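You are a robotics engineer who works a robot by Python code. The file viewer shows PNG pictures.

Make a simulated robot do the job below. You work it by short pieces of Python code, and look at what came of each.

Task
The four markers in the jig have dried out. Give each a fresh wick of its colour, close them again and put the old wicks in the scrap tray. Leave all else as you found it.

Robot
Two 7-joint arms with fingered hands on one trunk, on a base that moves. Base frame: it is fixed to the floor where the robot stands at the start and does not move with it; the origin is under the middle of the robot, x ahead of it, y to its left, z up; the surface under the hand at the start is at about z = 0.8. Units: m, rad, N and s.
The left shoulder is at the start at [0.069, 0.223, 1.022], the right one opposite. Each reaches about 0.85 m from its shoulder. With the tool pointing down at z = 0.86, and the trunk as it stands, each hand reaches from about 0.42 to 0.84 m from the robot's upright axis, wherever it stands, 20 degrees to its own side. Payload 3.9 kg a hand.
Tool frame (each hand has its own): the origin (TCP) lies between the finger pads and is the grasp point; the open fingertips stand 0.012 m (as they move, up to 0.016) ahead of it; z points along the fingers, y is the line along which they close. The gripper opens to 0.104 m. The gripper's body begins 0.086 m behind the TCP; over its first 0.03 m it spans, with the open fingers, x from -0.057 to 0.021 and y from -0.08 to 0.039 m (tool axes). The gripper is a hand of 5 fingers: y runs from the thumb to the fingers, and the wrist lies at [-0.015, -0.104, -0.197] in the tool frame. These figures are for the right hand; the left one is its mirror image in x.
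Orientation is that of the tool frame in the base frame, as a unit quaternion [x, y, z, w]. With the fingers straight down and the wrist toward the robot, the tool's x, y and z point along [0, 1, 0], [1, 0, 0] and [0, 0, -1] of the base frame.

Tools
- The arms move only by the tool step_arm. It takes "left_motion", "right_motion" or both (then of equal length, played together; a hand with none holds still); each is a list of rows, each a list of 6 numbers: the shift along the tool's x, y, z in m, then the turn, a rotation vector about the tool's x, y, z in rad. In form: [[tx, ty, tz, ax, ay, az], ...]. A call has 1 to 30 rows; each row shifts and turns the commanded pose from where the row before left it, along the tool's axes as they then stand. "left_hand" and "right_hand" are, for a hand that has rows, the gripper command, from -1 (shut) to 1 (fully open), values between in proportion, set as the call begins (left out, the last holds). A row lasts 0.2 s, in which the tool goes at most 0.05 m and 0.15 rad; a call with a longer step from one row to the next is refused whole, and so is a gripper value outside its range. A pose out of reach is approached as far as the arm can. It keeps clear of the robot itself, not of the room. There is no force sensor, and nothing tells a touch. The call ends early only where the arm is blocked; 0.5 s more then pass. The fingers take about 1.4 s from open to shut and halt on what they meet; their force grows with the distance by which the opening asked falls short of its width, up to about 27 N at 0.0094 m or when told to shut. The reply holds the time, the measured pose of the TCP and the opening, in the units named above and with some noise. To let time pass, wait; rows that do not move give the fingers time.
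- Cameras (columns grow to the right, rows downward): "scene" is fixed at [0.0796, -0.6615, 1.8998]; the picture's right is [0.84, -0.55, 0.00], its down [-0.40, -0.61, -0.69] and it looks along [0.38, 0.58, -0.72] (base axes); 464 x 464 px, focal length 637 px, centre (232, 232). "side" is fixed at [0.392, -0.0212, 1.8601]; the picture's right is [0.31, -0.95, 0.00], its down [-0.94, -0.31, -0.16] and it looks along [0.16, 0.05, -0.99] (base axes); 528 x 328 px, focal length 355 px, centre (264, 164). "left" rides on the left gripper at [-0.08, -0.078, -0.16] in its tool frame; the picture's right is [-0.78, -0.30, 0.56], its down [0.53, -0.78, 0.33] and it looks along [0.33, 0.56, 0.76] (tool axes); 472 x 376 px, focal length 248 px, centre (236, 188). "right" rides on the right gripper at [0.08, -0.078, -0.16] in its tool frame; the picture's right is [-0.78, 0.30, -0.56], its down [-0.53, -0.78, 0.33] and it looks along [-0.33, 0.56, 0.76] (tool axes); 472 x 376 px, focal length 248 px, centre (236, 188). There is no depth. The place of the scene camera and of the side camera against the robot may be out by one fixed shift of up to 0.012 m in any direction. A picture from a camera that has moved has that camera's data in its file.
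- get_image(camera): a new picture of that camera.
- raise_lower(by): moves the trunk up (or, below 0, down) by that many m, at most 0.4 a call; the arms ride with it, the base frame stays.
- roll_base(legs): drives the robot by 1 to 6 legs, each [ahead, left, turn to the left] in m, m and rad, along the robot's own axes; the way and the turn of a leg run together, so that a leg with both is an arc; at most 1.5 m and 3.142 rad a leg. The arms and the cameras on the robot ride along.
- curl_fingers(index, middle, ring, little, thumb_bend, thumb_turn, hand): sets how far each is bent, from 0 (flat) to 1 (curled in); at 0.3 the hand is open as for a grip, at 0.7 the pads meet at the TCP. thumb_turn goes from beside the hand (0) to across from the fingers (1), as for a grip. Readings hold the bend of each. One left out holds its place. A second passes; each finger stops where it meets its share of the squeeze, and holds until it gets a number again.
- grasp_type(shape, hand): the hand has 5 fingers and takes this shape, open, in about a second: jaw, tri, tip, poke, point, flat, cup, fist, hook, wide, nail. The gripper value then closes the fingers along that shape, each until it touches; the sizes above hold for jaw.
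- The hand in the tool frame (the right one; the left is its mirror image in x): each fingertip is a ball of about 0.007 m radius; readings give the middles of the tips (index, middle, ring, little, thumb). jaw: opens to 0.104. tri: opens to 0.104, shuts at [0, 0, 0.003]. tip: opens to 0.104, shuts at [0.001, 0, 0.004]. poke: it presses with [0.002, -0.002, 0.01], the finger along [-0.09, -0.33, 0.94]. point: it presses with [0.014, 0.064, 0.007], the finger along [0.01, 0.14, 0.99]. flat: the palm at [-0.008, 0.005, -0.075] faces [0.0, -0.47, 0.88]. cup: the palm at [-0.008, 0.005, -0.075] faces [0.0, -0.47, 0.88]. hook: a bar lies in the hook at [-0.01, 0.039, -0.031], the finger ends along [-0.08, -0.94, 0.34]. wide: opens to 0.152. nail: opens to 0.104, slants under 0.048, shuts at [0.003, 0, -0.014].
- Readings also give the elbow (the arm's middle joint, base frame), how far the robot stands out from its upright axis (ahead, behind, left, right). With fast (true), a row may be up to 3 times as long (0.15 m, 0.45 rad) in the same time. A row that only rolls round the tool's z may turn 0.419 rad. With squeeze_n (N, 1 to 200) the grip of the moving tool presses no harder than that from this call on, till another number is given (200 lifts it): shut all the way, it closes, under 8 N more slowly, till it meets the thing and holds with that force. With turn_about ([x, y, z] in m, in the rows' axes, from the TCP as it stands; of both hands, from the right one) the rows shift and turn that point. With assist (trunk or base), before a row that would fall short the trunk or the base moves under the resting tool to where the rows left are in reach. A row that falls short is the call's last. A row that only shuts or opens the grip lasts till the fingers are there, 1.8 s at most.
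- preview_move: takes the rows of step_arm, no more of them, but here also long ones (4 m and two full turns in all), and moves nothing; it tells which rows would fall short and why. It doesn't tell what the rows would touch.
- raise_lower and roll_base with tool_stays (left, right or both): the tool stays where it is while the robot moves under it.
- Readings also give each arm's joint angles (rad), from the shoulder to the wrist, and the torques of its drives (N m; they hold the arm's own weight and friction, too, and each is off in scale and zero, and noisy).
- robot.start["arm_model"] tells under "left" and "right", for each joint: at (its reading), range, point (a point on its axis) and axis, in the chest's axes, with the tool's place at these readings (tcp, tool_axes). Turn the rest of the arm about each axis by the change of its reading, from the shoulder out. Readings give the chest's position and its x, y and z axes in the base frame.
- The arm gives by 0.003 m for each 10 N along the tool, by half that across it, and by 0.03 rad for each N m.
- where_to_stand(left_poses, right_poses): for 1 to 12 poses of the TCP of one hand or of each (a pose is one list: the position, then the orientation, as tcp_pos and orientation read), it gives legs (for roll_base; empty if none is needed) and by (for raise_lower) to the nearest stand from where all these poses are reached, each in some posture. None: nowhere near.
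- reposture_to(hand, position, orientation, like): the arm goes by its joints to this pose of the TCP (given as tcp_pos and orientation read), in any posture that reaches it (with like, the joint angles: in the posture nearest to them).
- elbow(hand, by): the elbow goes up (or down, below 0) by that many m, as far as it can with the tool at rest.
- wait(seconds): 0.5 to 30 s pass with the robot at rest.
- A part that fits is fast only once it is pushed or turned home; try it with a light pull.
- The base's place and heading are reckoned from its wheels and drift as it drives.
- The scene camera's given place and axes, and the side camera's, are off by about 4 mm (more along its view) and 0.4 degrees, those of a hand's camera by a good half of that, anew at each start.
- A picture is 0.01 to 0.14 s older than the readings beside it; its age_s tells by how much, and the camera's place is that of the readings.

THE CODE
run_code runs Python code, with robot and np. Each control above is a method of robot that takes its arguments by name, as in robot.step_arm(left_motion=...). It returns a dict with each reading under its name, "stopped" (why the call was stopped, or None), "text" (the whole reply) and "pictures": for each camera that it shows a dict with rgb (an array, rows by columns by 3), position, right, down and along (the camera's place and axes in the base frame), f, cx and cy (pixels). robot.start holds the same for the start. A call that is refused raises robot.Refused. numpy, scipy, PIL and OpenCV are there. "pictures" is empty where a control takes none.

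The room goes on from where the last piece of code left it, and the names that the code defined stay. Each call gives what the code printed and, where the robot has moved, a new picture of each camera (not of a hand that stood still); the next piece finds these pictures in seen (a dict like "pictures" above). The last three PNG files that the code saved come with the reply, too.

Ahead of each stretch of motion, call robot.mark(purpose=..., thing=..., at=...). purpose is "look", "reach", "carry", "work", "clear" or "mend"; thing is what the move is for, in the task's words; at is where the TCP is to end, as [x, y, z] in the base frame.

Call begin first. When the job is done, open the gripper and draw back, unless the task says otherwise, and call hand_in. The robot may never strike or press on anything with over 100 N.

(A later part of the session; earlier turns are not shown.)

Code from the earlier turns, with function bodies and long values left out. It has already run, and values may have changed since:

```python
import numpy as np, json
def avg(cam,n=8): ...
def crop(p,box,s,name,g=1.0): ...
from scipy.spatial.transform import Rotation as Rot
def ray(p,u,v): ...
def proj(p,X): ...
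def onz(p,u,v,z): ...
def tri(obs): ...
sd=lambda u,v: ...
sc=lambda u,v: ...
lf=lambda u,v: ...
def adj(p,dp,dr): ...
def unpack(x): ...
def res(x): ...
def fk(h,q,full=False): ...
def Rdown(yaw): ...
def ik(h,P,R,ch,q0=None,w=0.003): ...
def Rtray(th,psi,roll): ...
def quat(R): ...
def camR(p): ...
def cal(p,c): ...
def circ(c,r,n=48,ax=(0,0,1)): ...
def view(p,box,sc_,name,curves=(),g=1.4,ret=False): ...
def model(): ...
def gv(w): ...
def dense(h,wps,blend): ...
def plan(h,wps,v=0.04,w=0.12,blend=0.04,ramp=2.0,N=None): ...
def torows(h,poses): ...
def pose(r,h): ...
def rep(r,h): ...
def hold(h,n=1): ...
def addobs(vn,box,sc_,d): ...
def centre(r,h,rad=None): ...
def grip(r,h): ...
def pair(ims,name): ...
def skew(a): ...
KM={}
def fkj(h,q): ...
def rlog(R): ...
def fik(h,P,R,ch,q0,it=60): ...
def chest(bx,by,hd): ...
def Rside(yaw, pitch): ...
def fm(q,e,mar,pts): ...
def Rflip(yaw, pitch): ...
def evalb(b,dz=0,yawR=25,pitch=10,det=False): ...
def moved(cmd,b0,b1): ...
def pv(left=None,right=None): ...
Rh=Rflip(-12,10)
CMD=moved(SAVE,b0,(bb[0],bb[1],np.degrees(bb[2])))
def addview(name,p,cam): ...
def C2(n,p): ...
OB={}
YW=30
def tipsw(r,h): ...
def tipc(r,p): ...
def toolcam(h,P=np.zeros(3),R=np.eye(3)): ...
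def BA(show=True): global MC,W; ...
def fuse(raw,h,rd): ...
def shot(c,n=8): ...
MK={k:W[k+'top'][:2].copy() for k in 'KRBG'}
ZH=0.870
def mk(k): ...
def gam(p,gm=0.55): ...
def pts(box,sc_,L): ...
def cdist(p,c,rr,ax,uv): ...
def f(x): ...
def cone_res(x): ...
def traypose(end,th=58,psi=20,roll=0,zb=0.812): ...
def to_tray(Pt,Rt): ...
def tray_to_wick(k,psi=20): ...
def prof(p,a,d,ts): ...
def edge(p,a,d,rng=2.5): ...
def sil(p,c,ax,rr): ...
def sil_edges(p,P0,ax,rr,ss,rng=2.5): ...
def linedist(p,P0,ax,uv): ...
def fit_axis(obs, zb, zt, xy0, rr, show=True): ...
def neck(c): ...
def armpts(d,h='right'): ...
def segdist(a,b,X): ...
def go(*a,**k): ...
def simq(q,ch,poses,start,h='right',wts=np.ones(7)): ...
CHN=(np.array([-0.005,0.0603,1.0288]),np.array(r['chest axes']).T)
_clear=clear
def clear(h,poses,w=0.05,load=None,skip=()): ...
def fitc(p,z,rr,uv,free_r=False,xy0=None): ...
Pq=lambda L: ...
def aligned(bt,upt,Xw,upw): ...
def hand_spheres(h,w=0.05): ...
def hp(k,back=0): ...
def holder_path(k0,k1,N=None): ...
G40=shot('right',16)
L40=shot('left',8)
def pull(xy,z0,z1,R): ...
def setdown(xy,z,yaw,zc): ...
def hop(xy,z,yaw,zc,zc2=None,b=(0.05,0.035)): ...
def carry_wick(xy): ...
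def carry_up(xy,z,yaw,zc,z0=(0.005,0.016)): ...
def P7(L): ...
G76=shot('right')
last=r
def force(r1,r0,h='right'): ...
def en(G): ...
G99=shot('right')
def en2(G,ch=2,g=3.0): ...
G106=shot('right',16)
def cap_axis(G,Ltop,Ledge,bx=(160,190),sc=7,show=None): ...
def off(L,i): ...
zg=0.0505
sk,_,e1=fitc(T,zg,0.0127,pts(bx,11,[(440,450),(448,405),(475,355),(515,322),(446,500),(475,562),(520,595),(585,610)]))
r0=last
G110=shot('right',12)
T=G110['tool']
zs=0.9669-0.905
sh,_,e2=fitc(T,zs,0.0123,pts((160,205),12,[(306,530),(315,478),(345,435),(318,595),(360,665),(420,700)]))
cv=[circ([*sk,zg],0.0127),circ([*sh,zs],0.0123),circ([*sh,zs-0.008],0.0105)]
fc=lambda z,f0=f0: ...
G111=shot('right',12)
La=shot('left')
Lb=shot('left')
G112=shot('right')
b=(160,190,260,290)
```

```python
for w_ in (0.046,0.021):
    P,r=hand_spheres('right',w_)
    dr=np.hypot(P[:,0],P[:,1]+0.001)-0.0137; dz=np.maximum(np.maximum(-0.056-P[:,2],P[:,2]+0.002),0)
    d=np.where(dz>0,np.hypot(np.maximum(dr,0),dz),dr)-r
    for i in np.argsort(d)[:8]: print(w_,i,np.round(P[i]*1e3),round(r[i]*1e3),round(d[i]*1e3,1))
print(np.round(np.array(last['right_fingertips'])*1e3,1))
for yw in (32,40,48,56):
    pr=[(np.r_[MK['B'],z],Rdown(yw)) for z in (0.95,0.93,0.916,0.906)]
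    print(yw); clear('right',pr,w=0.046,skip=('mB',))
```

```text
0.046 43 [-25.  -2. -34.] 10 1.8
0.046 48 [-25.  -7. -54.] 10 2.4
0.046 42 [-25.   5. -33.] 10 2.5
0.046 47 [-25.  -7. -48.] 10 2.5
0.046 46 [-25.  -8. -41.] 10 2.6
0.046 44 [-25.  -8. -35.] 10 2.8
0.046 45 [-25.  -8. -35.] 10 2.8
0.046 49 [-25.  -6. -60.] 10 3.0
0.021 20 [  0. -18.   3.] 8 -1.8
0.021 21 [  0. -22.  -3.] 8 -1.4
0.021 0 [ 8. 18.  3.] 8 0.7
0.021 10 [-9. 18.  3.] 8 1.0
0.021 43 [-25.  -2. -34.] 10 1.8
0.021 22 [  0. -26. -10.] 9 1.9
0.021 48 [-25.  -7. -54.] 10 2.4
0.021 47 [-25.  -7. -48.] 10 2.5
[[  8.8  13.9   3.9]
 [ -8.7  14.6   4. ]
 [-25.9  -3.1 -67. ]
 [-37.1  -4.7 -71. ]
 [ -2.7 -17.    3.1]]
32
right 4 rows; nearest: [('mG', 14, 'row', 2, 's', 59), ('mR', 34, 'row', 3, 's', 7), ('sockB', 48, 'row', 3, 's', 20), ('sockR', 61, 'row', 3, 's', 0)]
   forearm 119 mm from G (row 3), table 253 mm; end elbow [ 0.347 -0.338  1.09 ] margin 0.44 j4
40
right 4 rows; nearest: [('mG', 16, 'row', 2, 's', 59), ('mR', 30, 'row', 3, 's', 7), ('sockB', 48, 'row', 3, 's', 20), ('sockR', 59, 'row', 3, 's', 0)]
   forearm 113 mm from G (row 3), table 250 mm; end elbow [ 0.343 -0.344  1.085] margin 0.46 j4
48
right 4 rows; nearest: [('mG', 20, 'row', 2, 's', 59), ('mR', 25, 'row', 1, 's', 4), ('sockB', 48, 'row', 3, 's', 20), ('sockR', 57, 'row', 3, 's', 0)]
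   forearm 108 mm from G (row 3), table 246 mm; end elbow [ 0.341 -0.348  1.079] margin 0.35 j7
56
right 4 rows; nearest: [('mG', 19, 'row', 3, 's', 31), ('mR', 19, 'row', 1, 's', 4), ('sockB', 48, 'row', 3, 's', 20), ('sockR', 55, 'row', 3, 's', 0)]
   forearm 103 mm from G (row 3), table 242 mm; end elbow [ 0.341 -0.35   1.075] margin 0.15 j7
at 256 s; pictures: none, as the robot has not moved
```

```python
robot.mark(purpose='mend',thing='blue cone',at=[0.508,0.018,0.917])
go(right=[fc(0.9065),fc(0.9045)],quiet=True)
OB['mB']=(*MK['B'],0.0137,0.971)
YS=42; SX=np.array([0.5078,0.0182])
aL=hp('B',0.052)[0]; aL[2]=ZH+0.005
pl=plan('left',[(aL,Rh)],v=0.03,N=5)
pr=hold('right',3)+plan('right',[((*SX,0.950),Rdown(YS)),((*SX,0.9175),None)],blend=0.004,v=0.012,ramp=1.5)
print(len(pr)); c=clear('right',pr,w=0.046,skip=('mB',)); clear('left',pl,w=0.038); assert c>0.012
go(left=pl,right=pr,rh=gv(0.046))
G113=shot('right',12); L113=shot('left')
view(gam(G113),(160,170,300,310),6,'a.png',g=1.0)
view(gam(L113),(120,170,330,376),4.5,'b.png',g=1.0)
```

```text
9
right 9 rows; nearest: [('mG', 15, 'row', 7, 's', 59), ('mR', 33, 'row', 7, 's', 6), ('sockB', 59, 'row', 8, 's', 20), ('sockG', 69, 'row', 8, 's', 20)]
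   forearm 122 mm from G (row 8), table 256 mm; end elbow [ 0.342 -0.346  1.087] margin 0.45 j4
left 5 rows; nearest: [('mB', 4, 'row', 0, 's', 20), ('mR', 8, 'row', 0, 's', 24), ('sockB', 9, 'row', 0, 's', 0), ('sockR', 19, 'row', 0, 's', 24)]
   forearm 116 mm from K (row 0), table 89 mm; end elbow [0.199 0.456 0.861] margin 0.41 j4
left t 259.4 pos [0.4537 0.0318 0.874 ] err mm [ 1.8  0.4 -1. ] rot mrad [-6.  3.  5.] w 0.0389 stop None
   tips [[-9.2, 26.4, 4.6], [7.3, 25.8, 3.8], [-0.5, -27.1, 3.5]] q [1.199, 0.382, -1.339, 2.098, 0.208, -0.599, -0.597] tau [12.6, 0.22, 6.03, 3.68, -0.46, 0.49, -0.06]
right t 259.4 pos [0.5055 0.0194 0.9174] err mm [-2.3  1.2 -0.1] rot mrad [ 5. -2.  2.] w 0.0462 stop None
   tips [[8.2, 29.1, 4.0], [-9.9, 29.9, 3.6], [0.0, -30.9, 3.5]] q [2.107, 0.986, -1.669, 2.025, -1.709, 1.114, -2.487] tau [11.22, -2.04, 8.01, -1.64, -0.39, -0.57, 0.08]
at 259 s; pictures: scene, right, left, side, a.png, b.png
```

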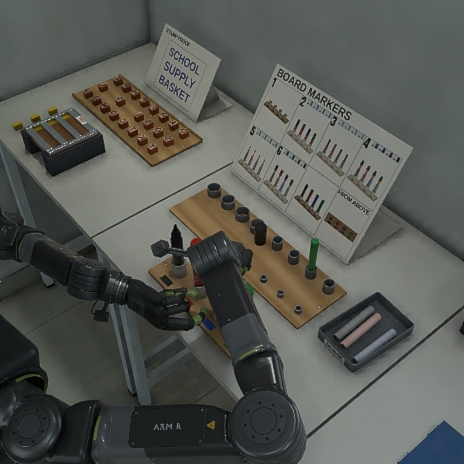

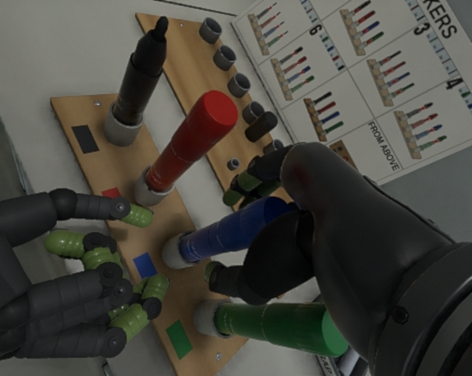

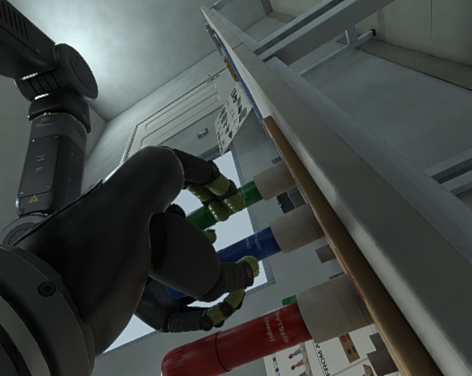

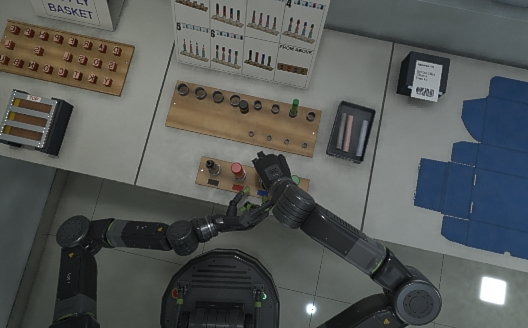

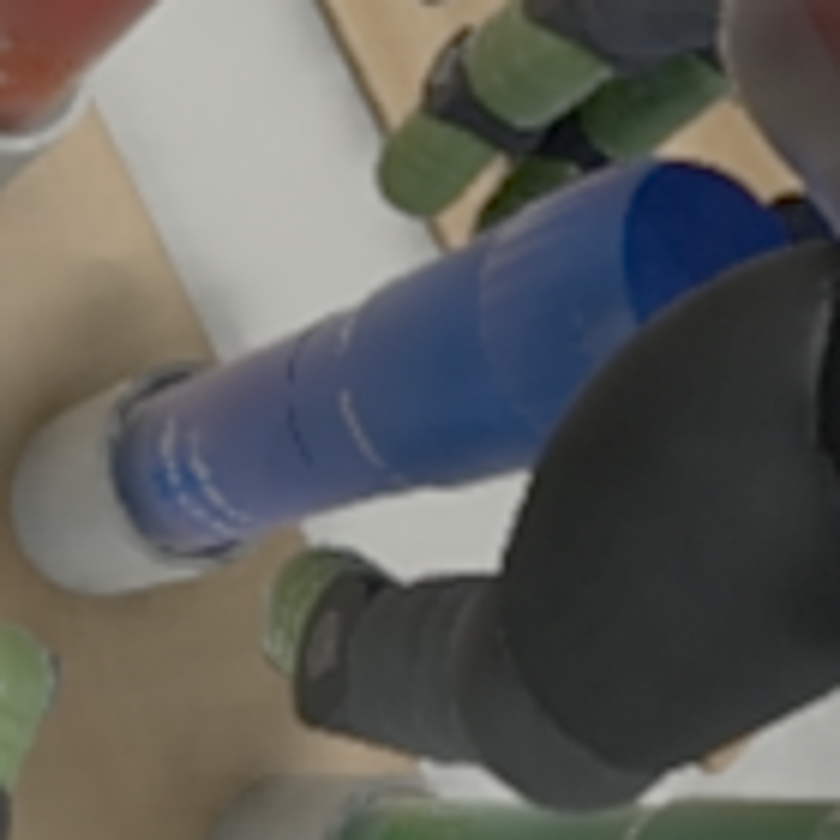

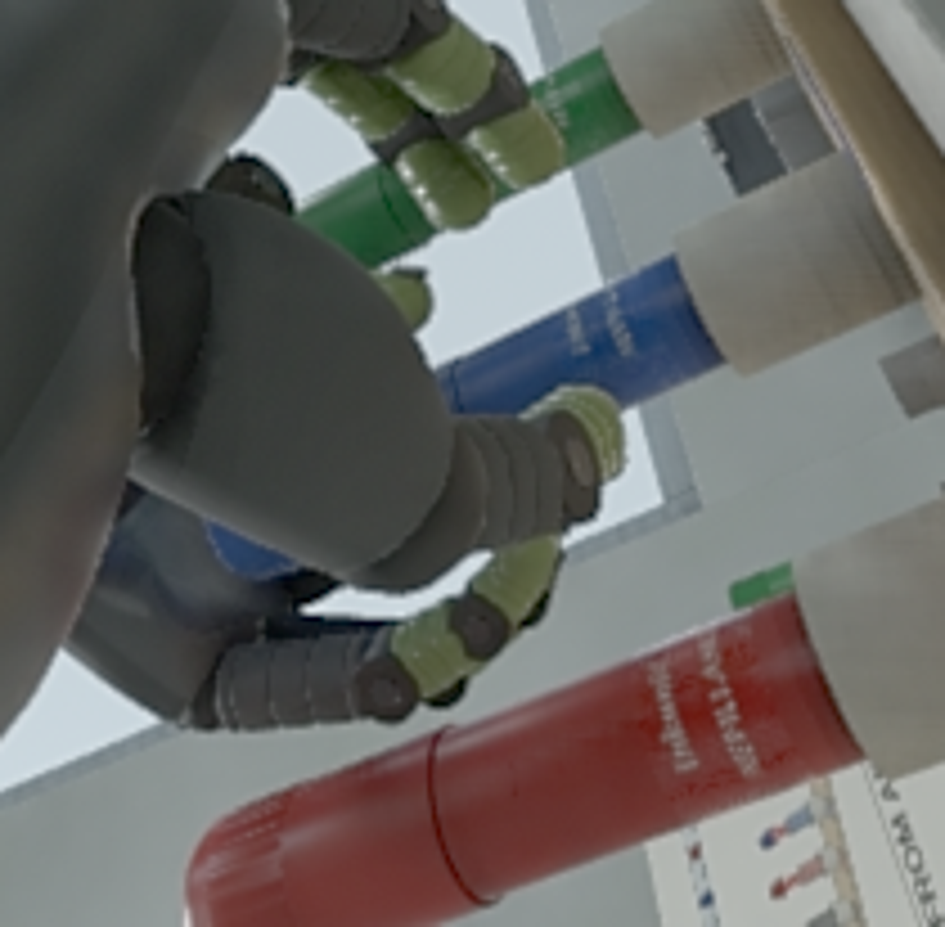

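```python
T=G113['tool']; bx=(160,170)
se,_,e1=fitc(T,0.9174-0.905,0.0125,pts(bx,6,[(290,375),(292,420),(305,455),(303,340)]))
ce,_,e2=fitc(T,0.9174-0.918,0.0127,pts(bx,6,[(340,395),(355,435),(380,465),(345,330),(410,484)]))
ct,_,e3=fitc(T,0.9174-0.9715,0.0123,pts(bx,6,[(626,250),(630,200),(655,165),(700,163),(750,190),(637,310)]))
print(se,ce,ct,e1,e2,e3)
view(gam(T),(190,190,300,280),9,'a.png',g=1.0,curves=[circ([*se,0.0124],0.0125),circ([*ce,-0.0006],0.0127),circ([*ct,-0.054],0.0123)])
```

```text
[ 0.0004 -0.0004] [ 0.0001 -0.0004] [-0.0007  0.0013] 0.17665593198934854 0.3730400079291987 0.6285293661991966
at 259 s; pictures: a.png
```

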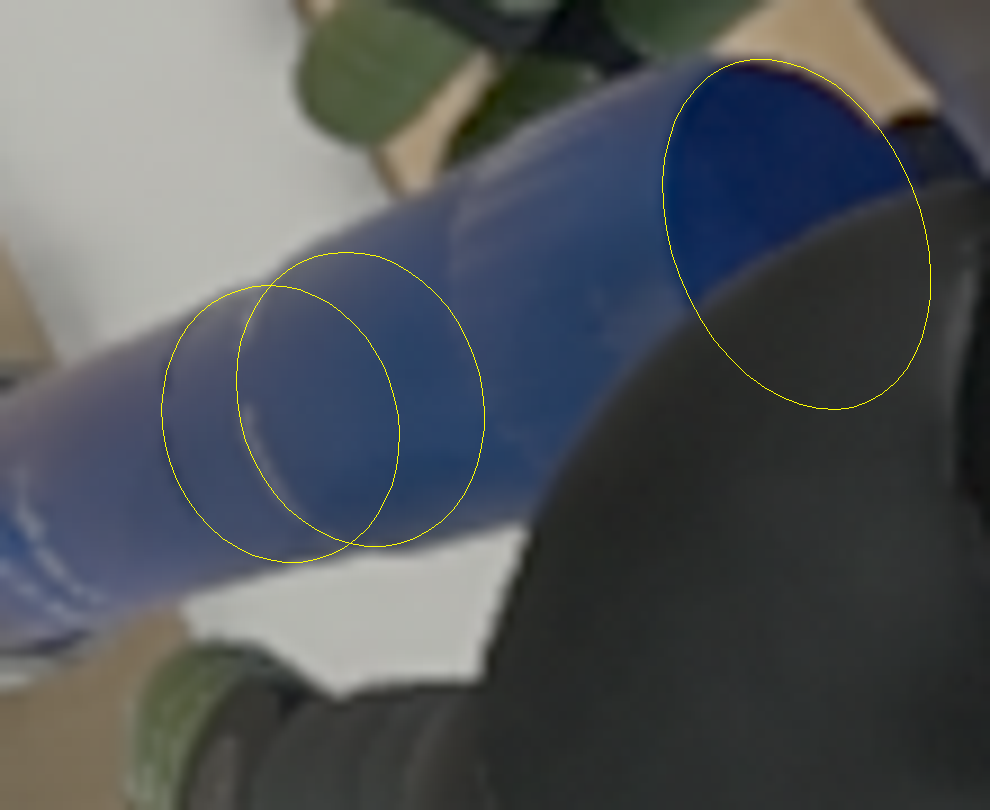

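```python
R=Rdown(YS); fs=lambda z:(np.r_[SX,z],R)
r0=last
go(right=[fs(0.9163)],quiet=True)
go(right=hold('right'),rh=-1,sq=16); grip(last,'right'); print(force(last,r0))
G114=shot('right')
robot.mark(purpose='work',thing='blue cone',at=[*map(float,SX),0.914])
go(right=[fs(z) for z in (0.914,0.911,0.9085,0.907)]); print('F',force(last,r0))
G115=shot('right',12); La=shot('left')
b=(180,190,290,290)
pair([view(gam(G114),b,6.5,'',g=1.0,ret=True),view(gam(G115),b,6.5,'',g=1.0,ret=True)],'a.png')
b=(200,215,290,285)
pair([view(gam(G),b,7,'',g=1.0,ret=True) for G in (L113,La)],'b.png')
```

```text
right t 262.0 pos [0.506  0.0203 0.9154] err mm [-1.8  2.1 -0.9] rot mrad [ 5. -2.  2.] w 0.0149 stop None
   tips [[9.5, 14.9, 4.0], [-8.1, 14.2, 4.3], [0.5, -18.3, 3.0]] q [2.105, 0.988, -1.67, 2.025, -1.712, 1.11, -2.487] tau [12.23, -2.89, 8.11, -1.39, -0.38, -0.58, 0.13]
   centre in tool mm [ 1.3 -0.7] dia 21.2 world [0.5064 0.0187 0.9163]
[-0.7325 -0.1909  1.274 ]
right t 263.0 pos [0.5061 0.0206 0.9113] err mm [-1.7  2.4  4.3] rot mrad [ 6. -7. -1.] w 0.0149 stop None
   tips [[8.5, 13.9, 3.0], [-9.5, 14.0, 3.1], [0.5, -18.3, 3.0]] q [2.094, 0.986, -1.672, 2.026, -1.724, 1.103, -2.484] tau [7.31, -2.45, 3.92, -0.47, -0.13, 0.21, -0.04]
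F [ 0.5629  0.4615 -9.7037]
at 263 s; pictures: scene, right, side, a.png, b.png
```

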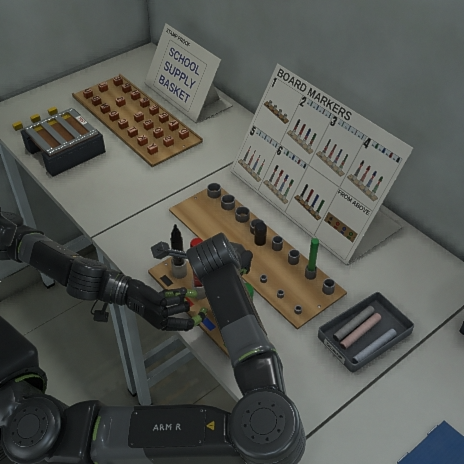

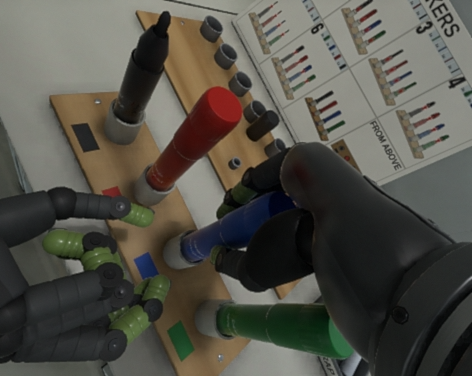

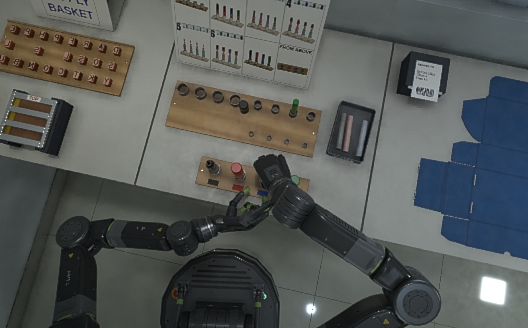

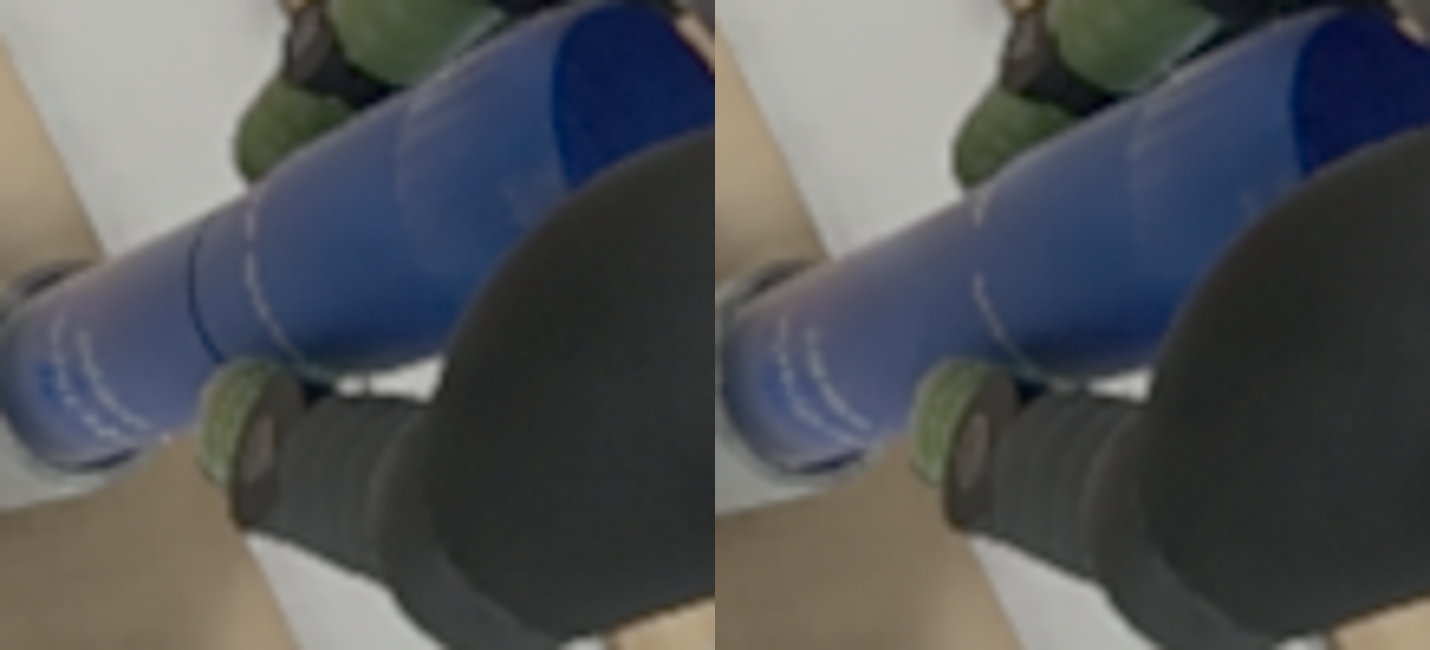

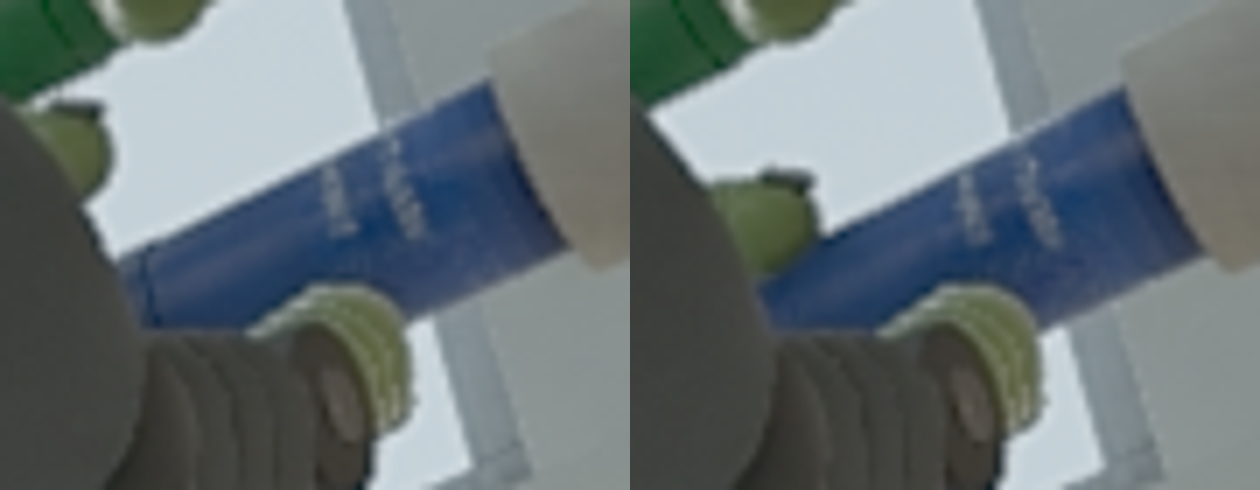

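```python
go(right=[fs(0.9105),fs(0.9125)],quiet=True)
go(right=hold('right'),rh=gv(0.046))
G116=shot('right',12); Lb=shot('left')
b=(180,190,290,290)
pair([view(gam(G113),b,6.5,'',g=1.0,ret=True),view(gam(G116),b,6.5,'',g=1.0,ret=True)],'a.png')
b=(200,215,290,285)
pair([view(gam(G),b,7,'',g=1.0,ret=True) for G in (L113,Lb)],'b.png')
```

```text
right t 265.3 pos [0.5067 0.0189 0.9125] err mm [-1.1  0.7  0. ] rot mrad [ 0.  0. -1.] w 0.0457 stop None
   tips [[9.0, 30.0, 4.7], [-8.7, 30.1, 3.6], [0.1, -31.1, 2.3]] q [2.096, 0.988, -1.669, 2.026, -1.717, 1.112, -2.485] tau [11.45, -2.91, 8.06, -1.49, -0.28, -0.48, 0.13]
at 265 s; pictures: scene, right, side, a.png, b.png
```

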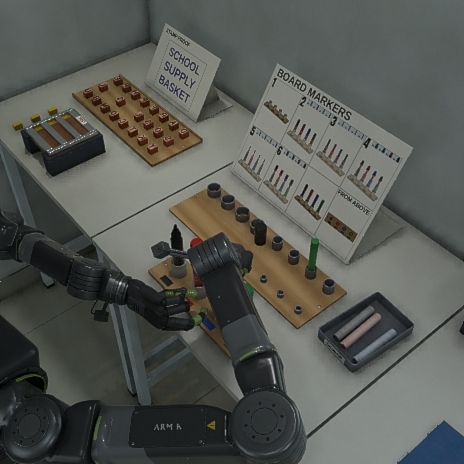

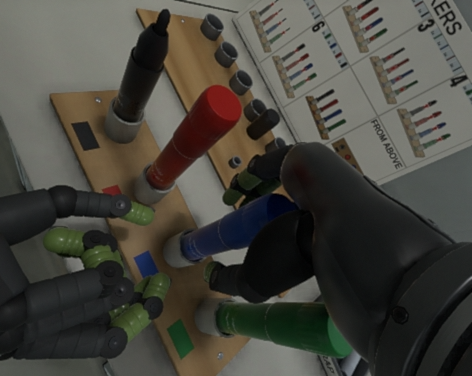

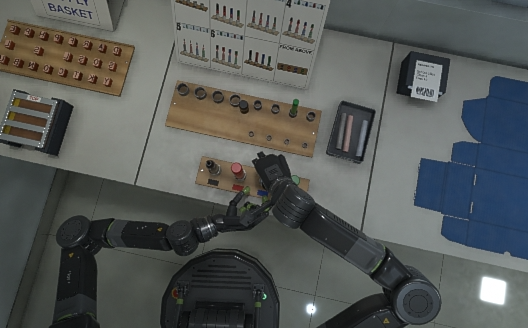

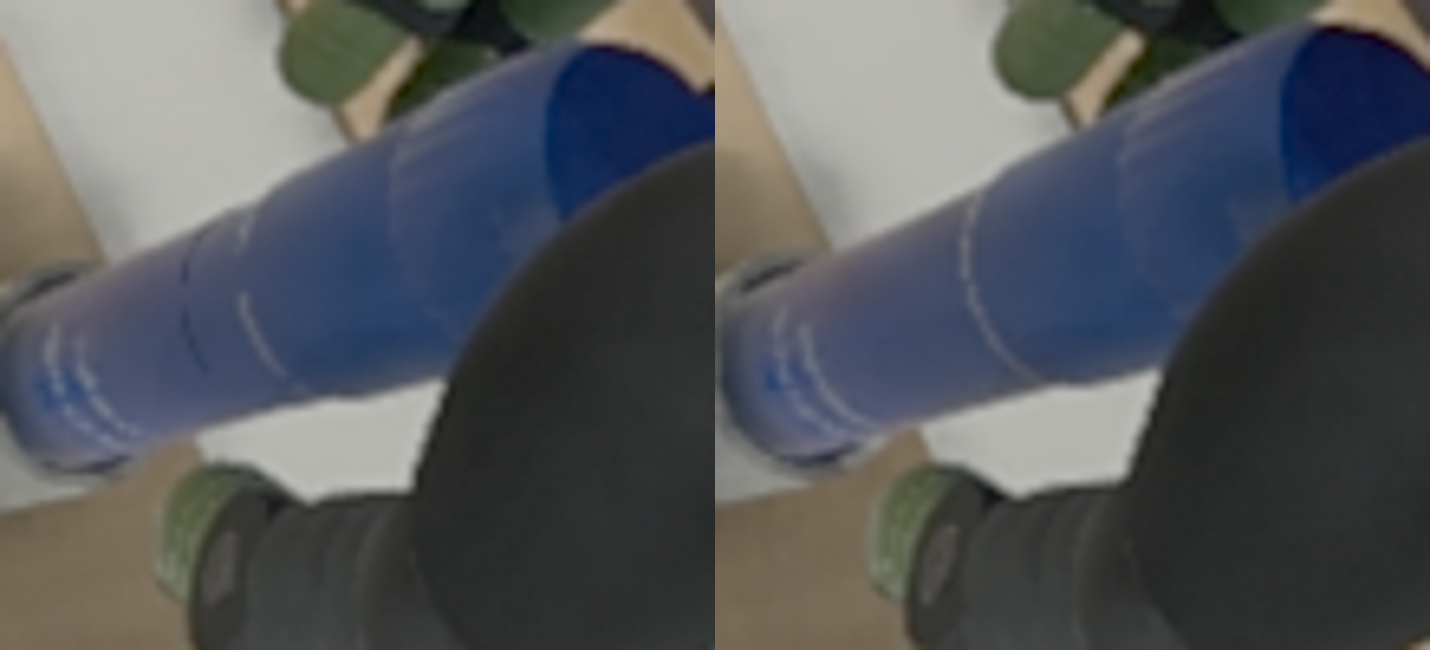

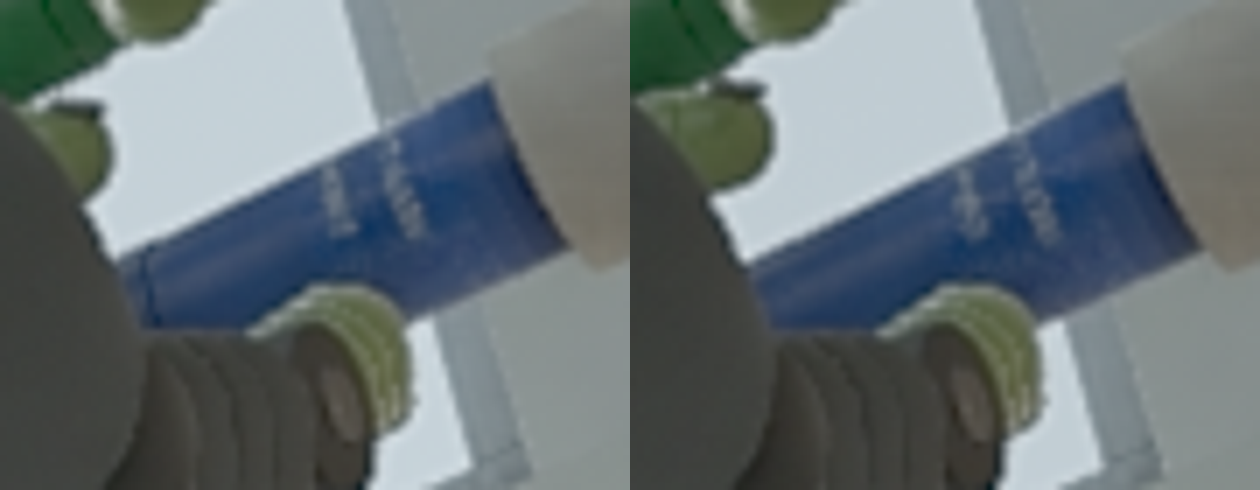

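```python
robot.mark(purpose='work',thing='blue cap',at=[*map(float,SX),0.958])
SX2=SX+np.array([-0.001,0.0008]); fs2=lambda z:(np.r_[SX2,z],R)
go(right=[fs(0.92),fs(0.935),fs2(0.95),fs2(0.958)],quiet=True)
go(right=hold('right'),rh=-1,sq=10); grip(last,'right')
G117=shot('right'); La=shot('left'); r0=last
go(right=[fs2(0.9605),fs2(0.964)]); print(force(last,r0))
G118=shot('right'); Lb=shot('left')
b=(160,190,260,290)
pair([view(gam(G117),b,7,'',g=1.0,ret=True),view(gam(G118),b,7,'',g=1.0,ret=True)],'a.png')
b=(200,215,290,285)
pair([view(gam(G),b,7,'',g=1.0,ret=True) for G in (La,Lb)],'b.png')
```

```text
right t 268.0 pos [0.5055 0.0225 0.956 ] err mm [-1.3  3.5 -2. ] rot mrad [ 2. -1. -1.] w 0.0201 stop None
   tips [[9.4, 16.2, 4.1], [-8.3, 16.1, 4.1], [0.3, -20.1, 2.8]] q [2.161, 0.96, -1.609, 1.976, -1.621, 1.196, -2.524] tau [11.27, -3.19, 7.96, -1.71, -0.34, -0.59, 0.03]
   centre in tool mm [ 0.6 -0.9] dia 24.4 world [0.5057 0.0189 0.958 ]
right t 269.1 pos [0.5054 0.0216 0.9629] err mm [-1.4  2.6 -1.1] rot mrad [ 0.  0. -1.] w 0.0191 stop None
   tips [[9.4, 16.2, 4.1], [-8.3, 16.1, 4.1], [0.2, -19.4, 3.6]] q [2.169, 0.955, -1.602, 1.969, -1.609, 1.208, -2.527] tau [11.94, -3.44, 8.52, -1.88, -0.36, -0.68, 0.14]
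[-0.2797 -0.0269  1.4403]
at 269 s; pictures: scene, right, side, a.png, b.png
```

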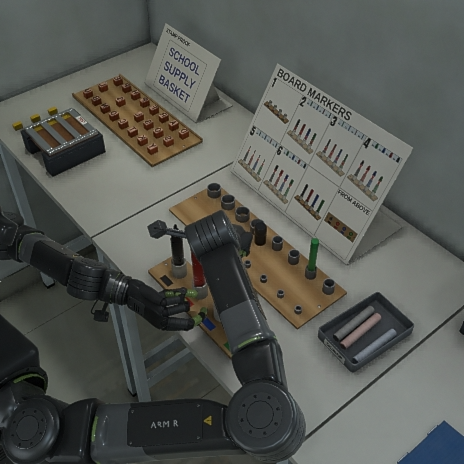

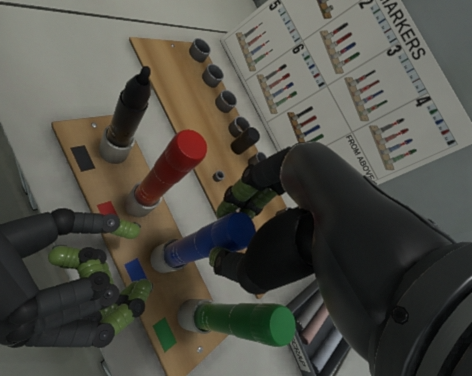

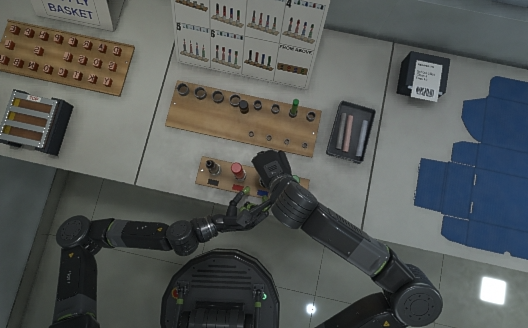

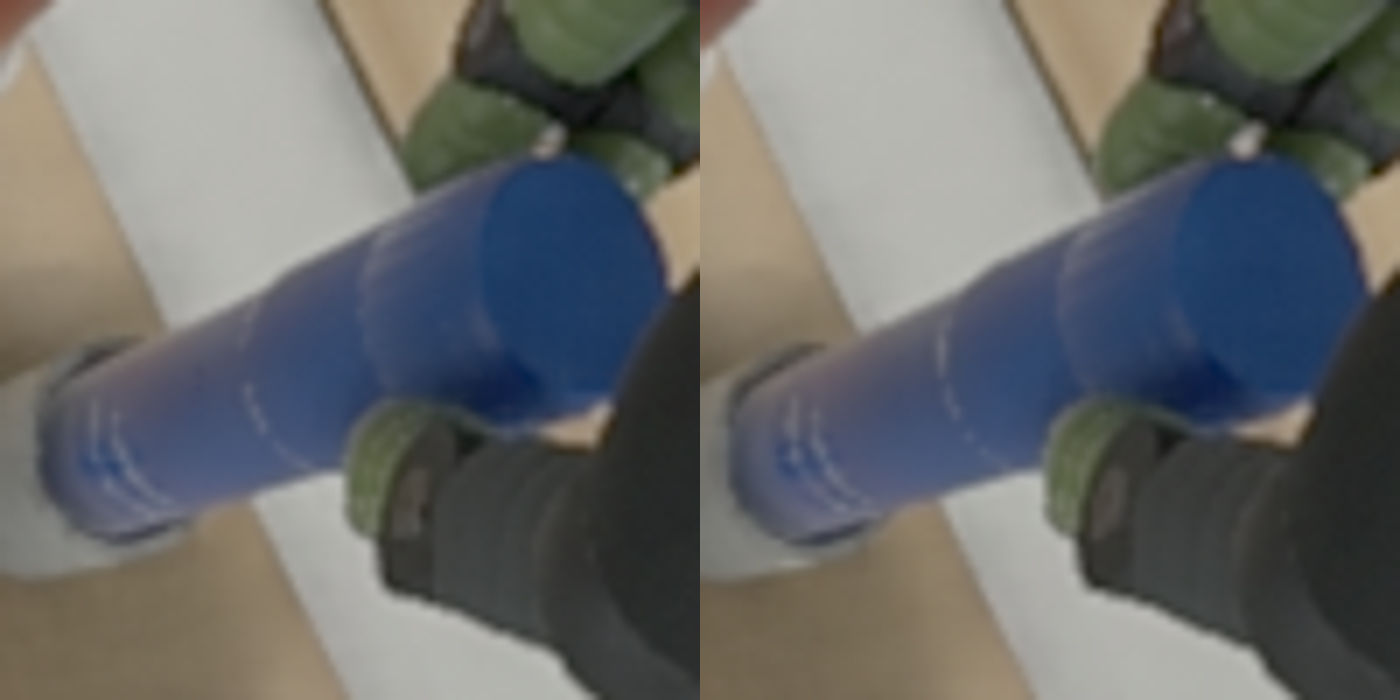

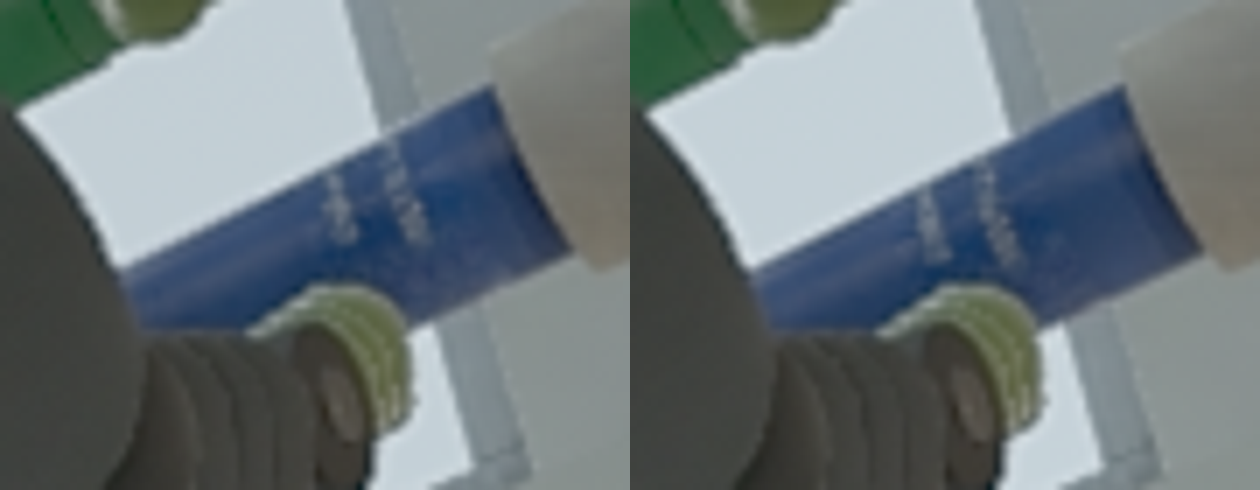

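```python
def hh(pl,pr,wl,wr):
    Pl,rl=hand_spheres('left',wl); Pr,rr=hand_spheres('right',wr)
    A=pl[0]+Pl@pl[1].T; B_=pr[0]+Pr@pr[1].T
    D=np.linalg.norm(A[:,None]-B_[None],axis=2)-rl[:,None]-rr[None]; i,j=np.unravel_index(D.argmin(),D.shape); return round(D.min()*1e3,1),i,j
def hpG(rot,back=0.0017,dz=0):
    R=Rot.from_euler('z',rot,degrees=True).as_matrix()@Rh
    return (np.r_[MK['G'],ZH+0.0005+dz]-(back+0.0025)*R[:,2]+0.001*R[:,1],R)
print('ref B',hh((np.array([0.5046,0.0205,0.8712]),Rh),(np.array([0.5024,0.0223,0.9226]),Rdown(56)),0.022,0.038))
print('ref R',hh((np.array([0.4945,0.0956,0.8715]),Rh),(np.array([0.4967,0.097,0.9253]),Rdown(56)),0.022,0.036))
for rot in (0,-3,-6):
    print(rot,[(yw,hh(hpG(rot,0),(np.r_[MK['G'],0.9255],Rdown(yw)),0.022,0.036)[0],hh(hpG(rot,0),(np.r_[MK['G'],0.931],Rdown(yw)),0.022,0.042)[0]) for yw in (44,47,50,53)])
    sv=CMD['left']; CMD['left']=list(hpG(rot,0.03)); _clear('left',[hpG(rot)],0.041,None,('mG','sockG')); CMD['left']=sv
print(KM['right'][-2:])
for yw in (44,47,50,53):
    pr=plan('right',[((*MK['G'],1.0),Rdown(yw)),((*MK['G'],0.925),None)])+[(np.r_[MK['G'],z],Rdown(yw)) for z in (0.97,1.01,1.055)]
    S=simq(last['right_joint angles'],CHN,pr,CMD['right']); print(yw,S[-4][0].round(2),S[-1][0].round(2))
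```

```text
ref B (np.float64(5.4), np.int64(54), np.int64(20))
ref R (np.float64(8.8), np.int64(54), np.int64(20))
0 [(44, np.float64(4.9), np.float64(7.4)), (47, np.float64(6.1), np.float64(8.7)), (50, np.float64(7.4), np.float64(9.9)), (53, np.float64(8.6), np.float64(11.2))]
left 1 rows; nearest: [('mB', 6, 'row', 0, 's', 24), ('sockB', 18, 'row', 0, 's', 24), ('table', 35, 'row', 0, 's', 79), ('mR', 71, 'row', 0, 's', 33)]
-3 [(44, np.float64(6.1), np.float64(8.7)), (47, np.float64(7.4), np.float64(9.9)), (50, np.float64(8.6), np.float64(11.2)), (53, np.float64(9.9), np.float64(12.5))]
left 1 rows; nearest: [('mB', 5, 'row', 0, 's', 24), ('sockB', 18, 'row', 0, 's', 24), ('table', 28, 'row', 0, 's', 79), ('mR', 65, 'row', 0, 's', 33)]
-6 [(44, np.float64(7.4), np.float64(9.9)), (47, np.float64(8.6), np.float64(11.2)), (50, np.float64(9.9), np.float64(12.5)), (53, np.float64(11.1), np.float64(13.7))]
left 1 rows; nearest: [('mB', 3, 'row', 0, 's', 26), ('sockB', 17, 'row', 0, 's', 24), ('table', 21, 'row', 0, 's', 79), ('mR', 59, 'row', 0, 's', 34)]
(array([-1.1519, -0.4014, -2.5656,  0.0349, -2.8623, -2.0071, -3.002 ]), array([2.9671, 2.5656, 2.5656, 2.5133, 2.8623, 2.0071, 3.002 ]))
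44 [ 2.1   1.18 -1.63  2.03 -1.59  1.13 -2.74] [ 2.31  1.06 -1.5   1.81 -1.38  1.4  -2.81]
47 [ 2.09  1.19 -1.62  2.01 -1.55  1.12 -2.82] [ 2.3   1.06 -1.5   1.79 -1.35  1.4  -2.88]
50 [ 2.08  1.19 -1.61  1.99 -1.51  1.12 -2.9 ] [ 2.29  1.06 -1.49  1.77 -1.32  1.39 -2.94]
53 [ 2.07  1.19 -1.6   1.97 -1.47  1.11 -2.97] [ 2.28  1.06 -1.48  1.76 -1.29  1.39 -3.  ]
at 269 s; pictures: none, as the robot has not moved
```

```python
YG=48
go(right=[fs2(0.9605),fs2(0.957)],quiet=True)
AXg=MK['G']+np.array([0.0015,-0.0012])
p=CMD['right'][0]
pr=hold('right',2)+plan('right',[((*p[:2],1.005),None),((*AXg,1.005),Rdown(YW)),((*AXg,0.958),None)],blend=[0.022,0.022],N=11)
HG=hpG(-2); bL=hpG(-2,0.054)[0]; bL[2]=ZH+0.005
pl=plan('left',[(bL,HG[1]),HG],blend=0.022,v=0.03,N=11)
c1=clear('right',pr,w=0.046); c2=clear('left',pl,w=0.042)
go(left=pl,right=pr,prev=True)
assert min(c1,c2)>0.012
robot.mark(purpose='reach',thing='green marker and its cap',at=[*map(float,AXg),0.958])
go(left=pl,right=pr,lh=gv(0.0425),rh=gv(0.046))
G119=shot('right'); L119=shot('left')
b=(160,190,260,290)
pair([view(gam(G40),b,7,'',g=1.0,ret=True),view(gam(G119),b,7,'',g=1.0,ret=True)],'a.png')
b=(130,170,330,376)
pair([view(gam(L40),b,3.5,'',g=1.0,ret=True),view(gam(L119),b,3.5,'',g=1.0,ret=True)],'b.png')
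```

```text
right 13 rows; nearest: [('mG', 8, 'row', 10, 's', 20), ('mB', 9, 'row', 0, 's', 20), ('mR', 34, 'row', 0, 's', 2), ('sockB', 98, 'row', 0, 's', 20)]
   forearm 150 mm from G (row 0), table 265 mm; end elbow [ 0.306 -0.385  1.084] margin 0.43 j7
left 11 rows; nearest: [('mB', 5, 'row', 10, 's', 24), ('mG', 6, 'row', 10, 's', 20), ('sockG', 11, 'row', 10, 's', 0), ('sockB', 18, 'row', 10, 's', 24)]
   forearm 113 mm from R (row 10), table 79 mm; end elbow [0.244 0.377 0.867] margin 0.42 j4
13 rows: every row is in reach
left fingertips at the last pose, as now bent (base frame): [[0.506, -0.079, 0.862], [0.509, -0.079, 0.879], [0.462, -0.034, 0.906], [0.459, -0.032, 0.917], [0.519, -0.027, 0.871]]
right fingertips at the last pose, as now bent (base frame): [[0.522, -0.037, 0.954], [0.531, -0.053, 0.954], [0.521, -0.076, 1.023], [0.525, -0.088, 1.029], [0.496, -0.062, 0.955]]
left t 272.9 pos [ 0.5103 -0.0536  0.8711] err mm [ 2.5 -0.6 -0.1] rot mrad [-2.  5.  4.] w 0.0427 stop None
   tips [[-9.1, 27.8, 3.8], [7.9, 29.4, 4.2], [0.1, -29.7, 3.2]] q [1.286, 0.101, -1.372, 1.763, 0.248, -0.527, -0.621] tau [13.32, -1.81, 6.49, 3.14, -0.36, 0.66, -0.05]
right t 272.9 pos [ 0.512  -0.0527  0.9576] err mm [-1.5  1.5 -0.4] rot mrad [ 0.  0. -0.] w 0.0453 stop None
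   tips [[9.1, 30.1, 4.6], [-8.0, 30.0, 4.9], [0.2, -31.7, 3.0]] q [2.264, 1.131, -1.672, 2.039, -1.646, 1.272, -2.44] tau [9.68, -4.55, 8.02, -1.69, -0.34, -0.62, 0.06]
at 273 s; pictures: scene, right, left, side, a.png, b.png
```

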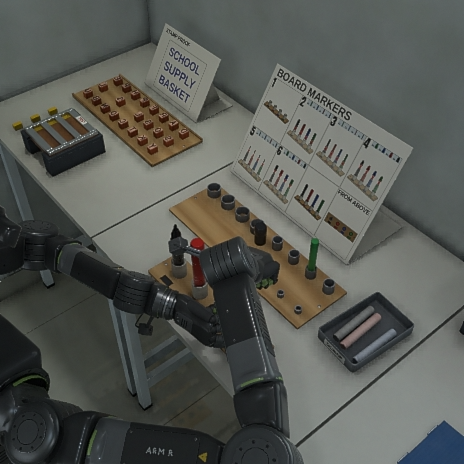

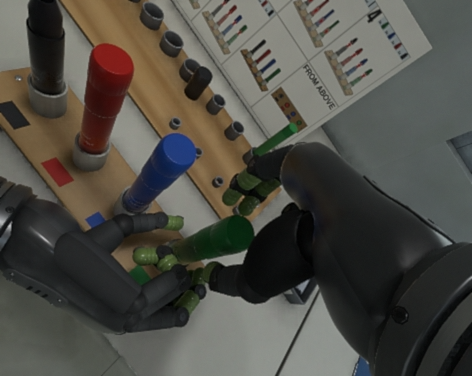

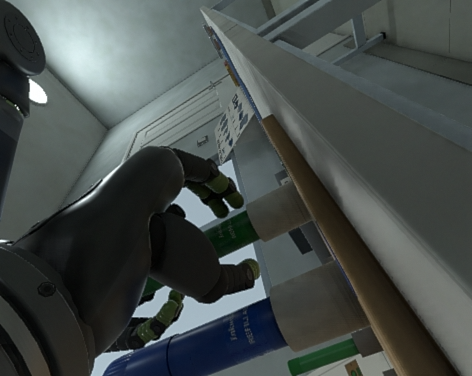

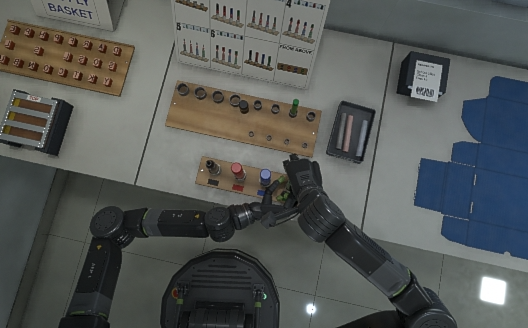

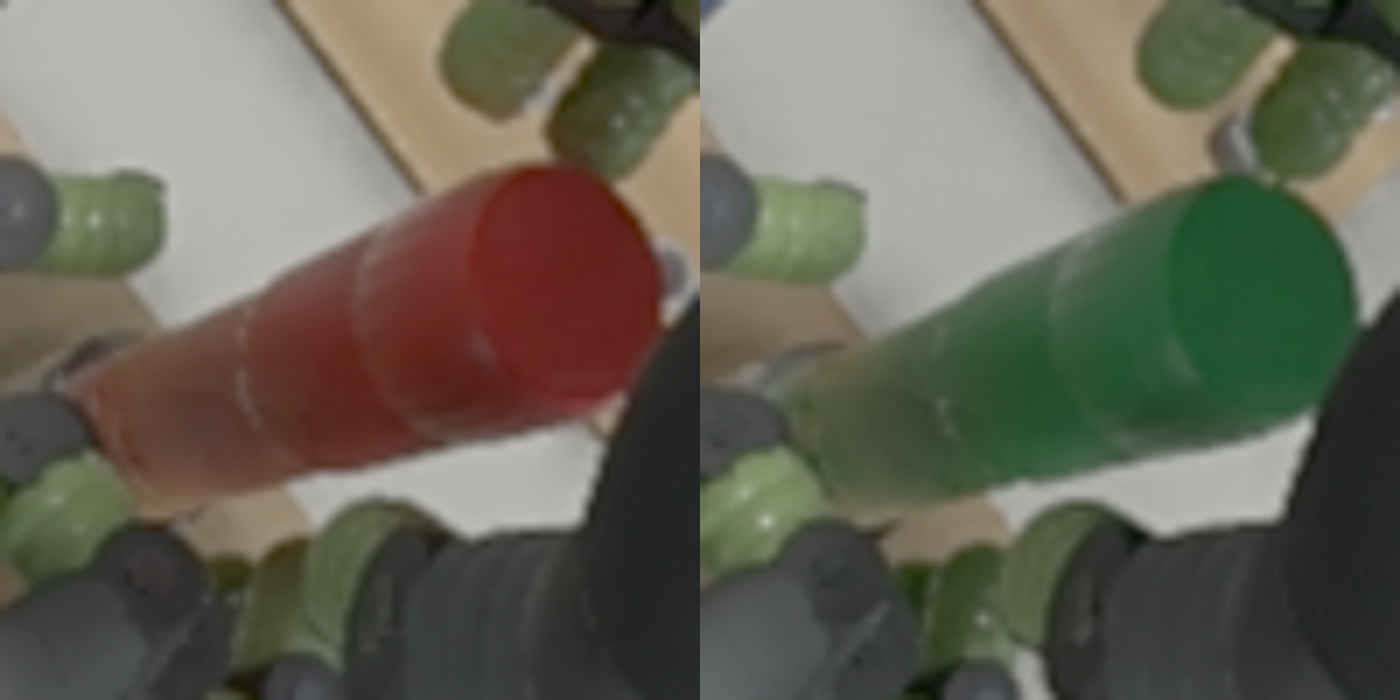

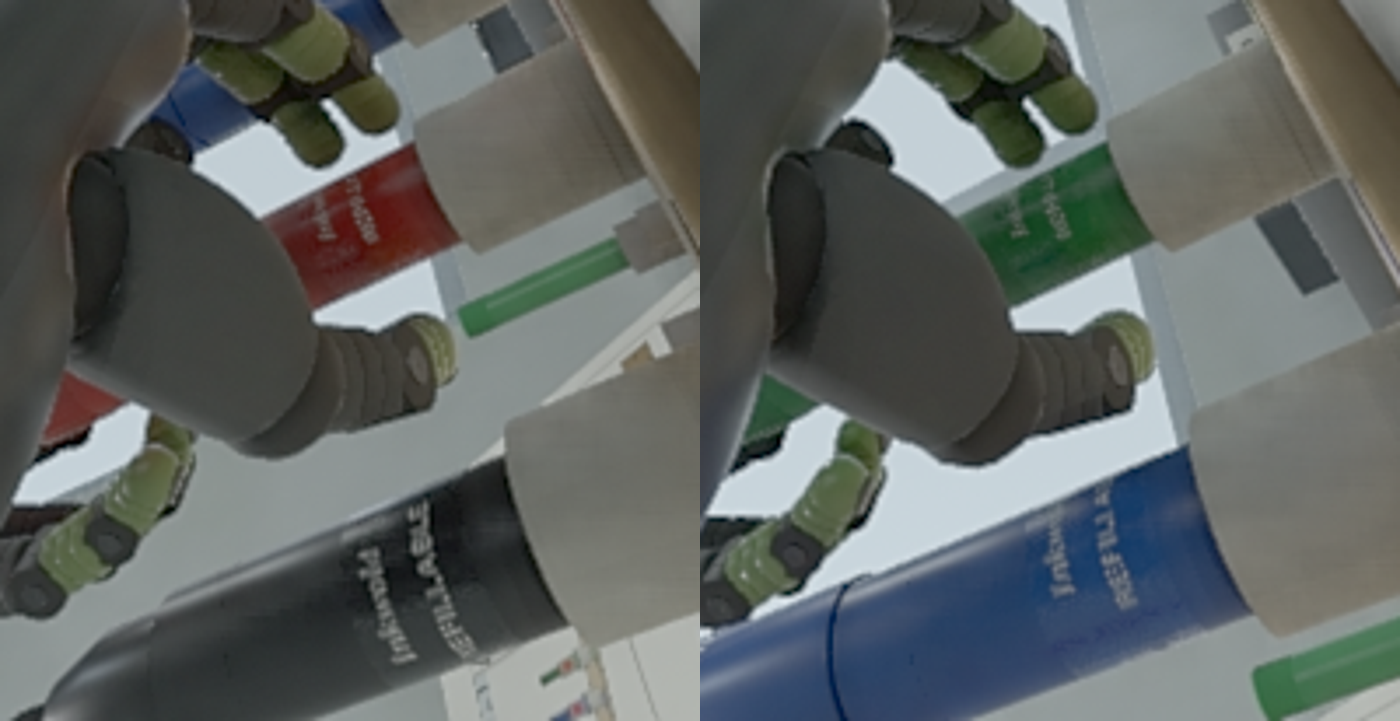

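```python
rL0=last
go(left=hold('left'),right=hold('right'),lh=-1,rh=-1,sq=20); grip(last,'right'); grip(last,'left')
G120=shot('right'); zg0=last['right_tcp_pos'][2]
assert 0.012<last['right_width']<0.026 and 0.012<last['left_width']<0.026
robot.mark(purpose='work',thing='green cap',at=[*map(float,AXg),1.019])
go(right=pull(AXg,0.958,1.019,Rdown(YW))); rep(last,'left'); grip(last,'right')
G121=shot('right'); L121=shot('left')
b=(160,190,260,290)
pair([view(gam(G120),b,7,'',g=1.0,ret=True),view(gam(G121),b,7,'',g=1.0,ret=True)],'a.png')
b=(130,170,330,376)
pair([view(gam(L119),b,3.5,'',g=1.0,ret=True),view(gam(L121),b,3.5,'',g=1.0,ret=True)],'b.png')
```

```text
left t 274.9 pos [ 0.5101 -0.054   0.8708] err mm [ 2.3 -1.  -0.4] rot mrad [-3.  8.  8.] w 0.0204 stop None
   tips [[-8.1, 17.5, 3.1], [9.1, 15.7, 4.0], [0.6, -17.2, 1.9]] q [1.286, 0.101, -1.372, 1.763, 0.248, -0.527, -0.621] tau [14.43, -0.23, 7.05, 3.04, -0.47, 0.32, -0.08]
right t 274.9 pos [ 0.5121 -0.0526  0.9577] err mm [-1.4  1.6 -0.3] rot mrad [ 0.  0. -0.] w 0.0193 stop None
   tips [[9.1, 16.1, 3.6], [-8.6, 15.5, 3.6], [0.1, -18.2, 2.8]] q [2.264, 1.131, -1.672, 2.039, -1.646, 1.272, -2.44] tau [9.72, -4.94, 7.65, -1.47, -0.4, -0.5, 0.1]
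   centre in tool mm [ 0.8 -0. ] dia 22.3 world [ 0.5131 -0.0536  0.958 ]
   centre in tool mm [-1.2  0.8] dia 22.2 world [ 0.5074 -0.0537  0.8701]
right t 276.5 pos [ 0.511  -0.0526  1.0183] err mm [-2.5  1.6 -0.7] rot mrad [-3. -1. -0.] w 0.0191 stop None
   tips [[9.1, 16.1, 3.6], [-8.6, 15.5, 3.6], [0.1, -18.2, 2.8]] q [2.342, 1.075, -1.59, 1.937, -1.538, 1.395, -2.491] tau [9.85, -4.84, 7.93, -2.4, -0.24, -0.59, 0.06]
left t 276.5 pos [ 0.5101 -0.0539  0.8708] err mm [ 2.3 -0.9 -0.4] rot mrad [-2.  5.  4.] w 0.0203 stop None
   tips [[-8.1, 17.5, 3.1], [9.1, 15.7, 4.0], [0.6, -17.2, 1.9]] q [1.286, 0.101, -1.372, 1.763, 0.248, -0.525, -0.621] tau [14.42, -0.95, 7.11, 2.45, -0.49, 0.3, -0.1]
   centre in tool mm [ 0.8 -0. ] dia 22.3 world [ 0.5131 -0.0536  1.019 ]
at 277 s; pictures: scene, right, left, side, a.png, b.png
```

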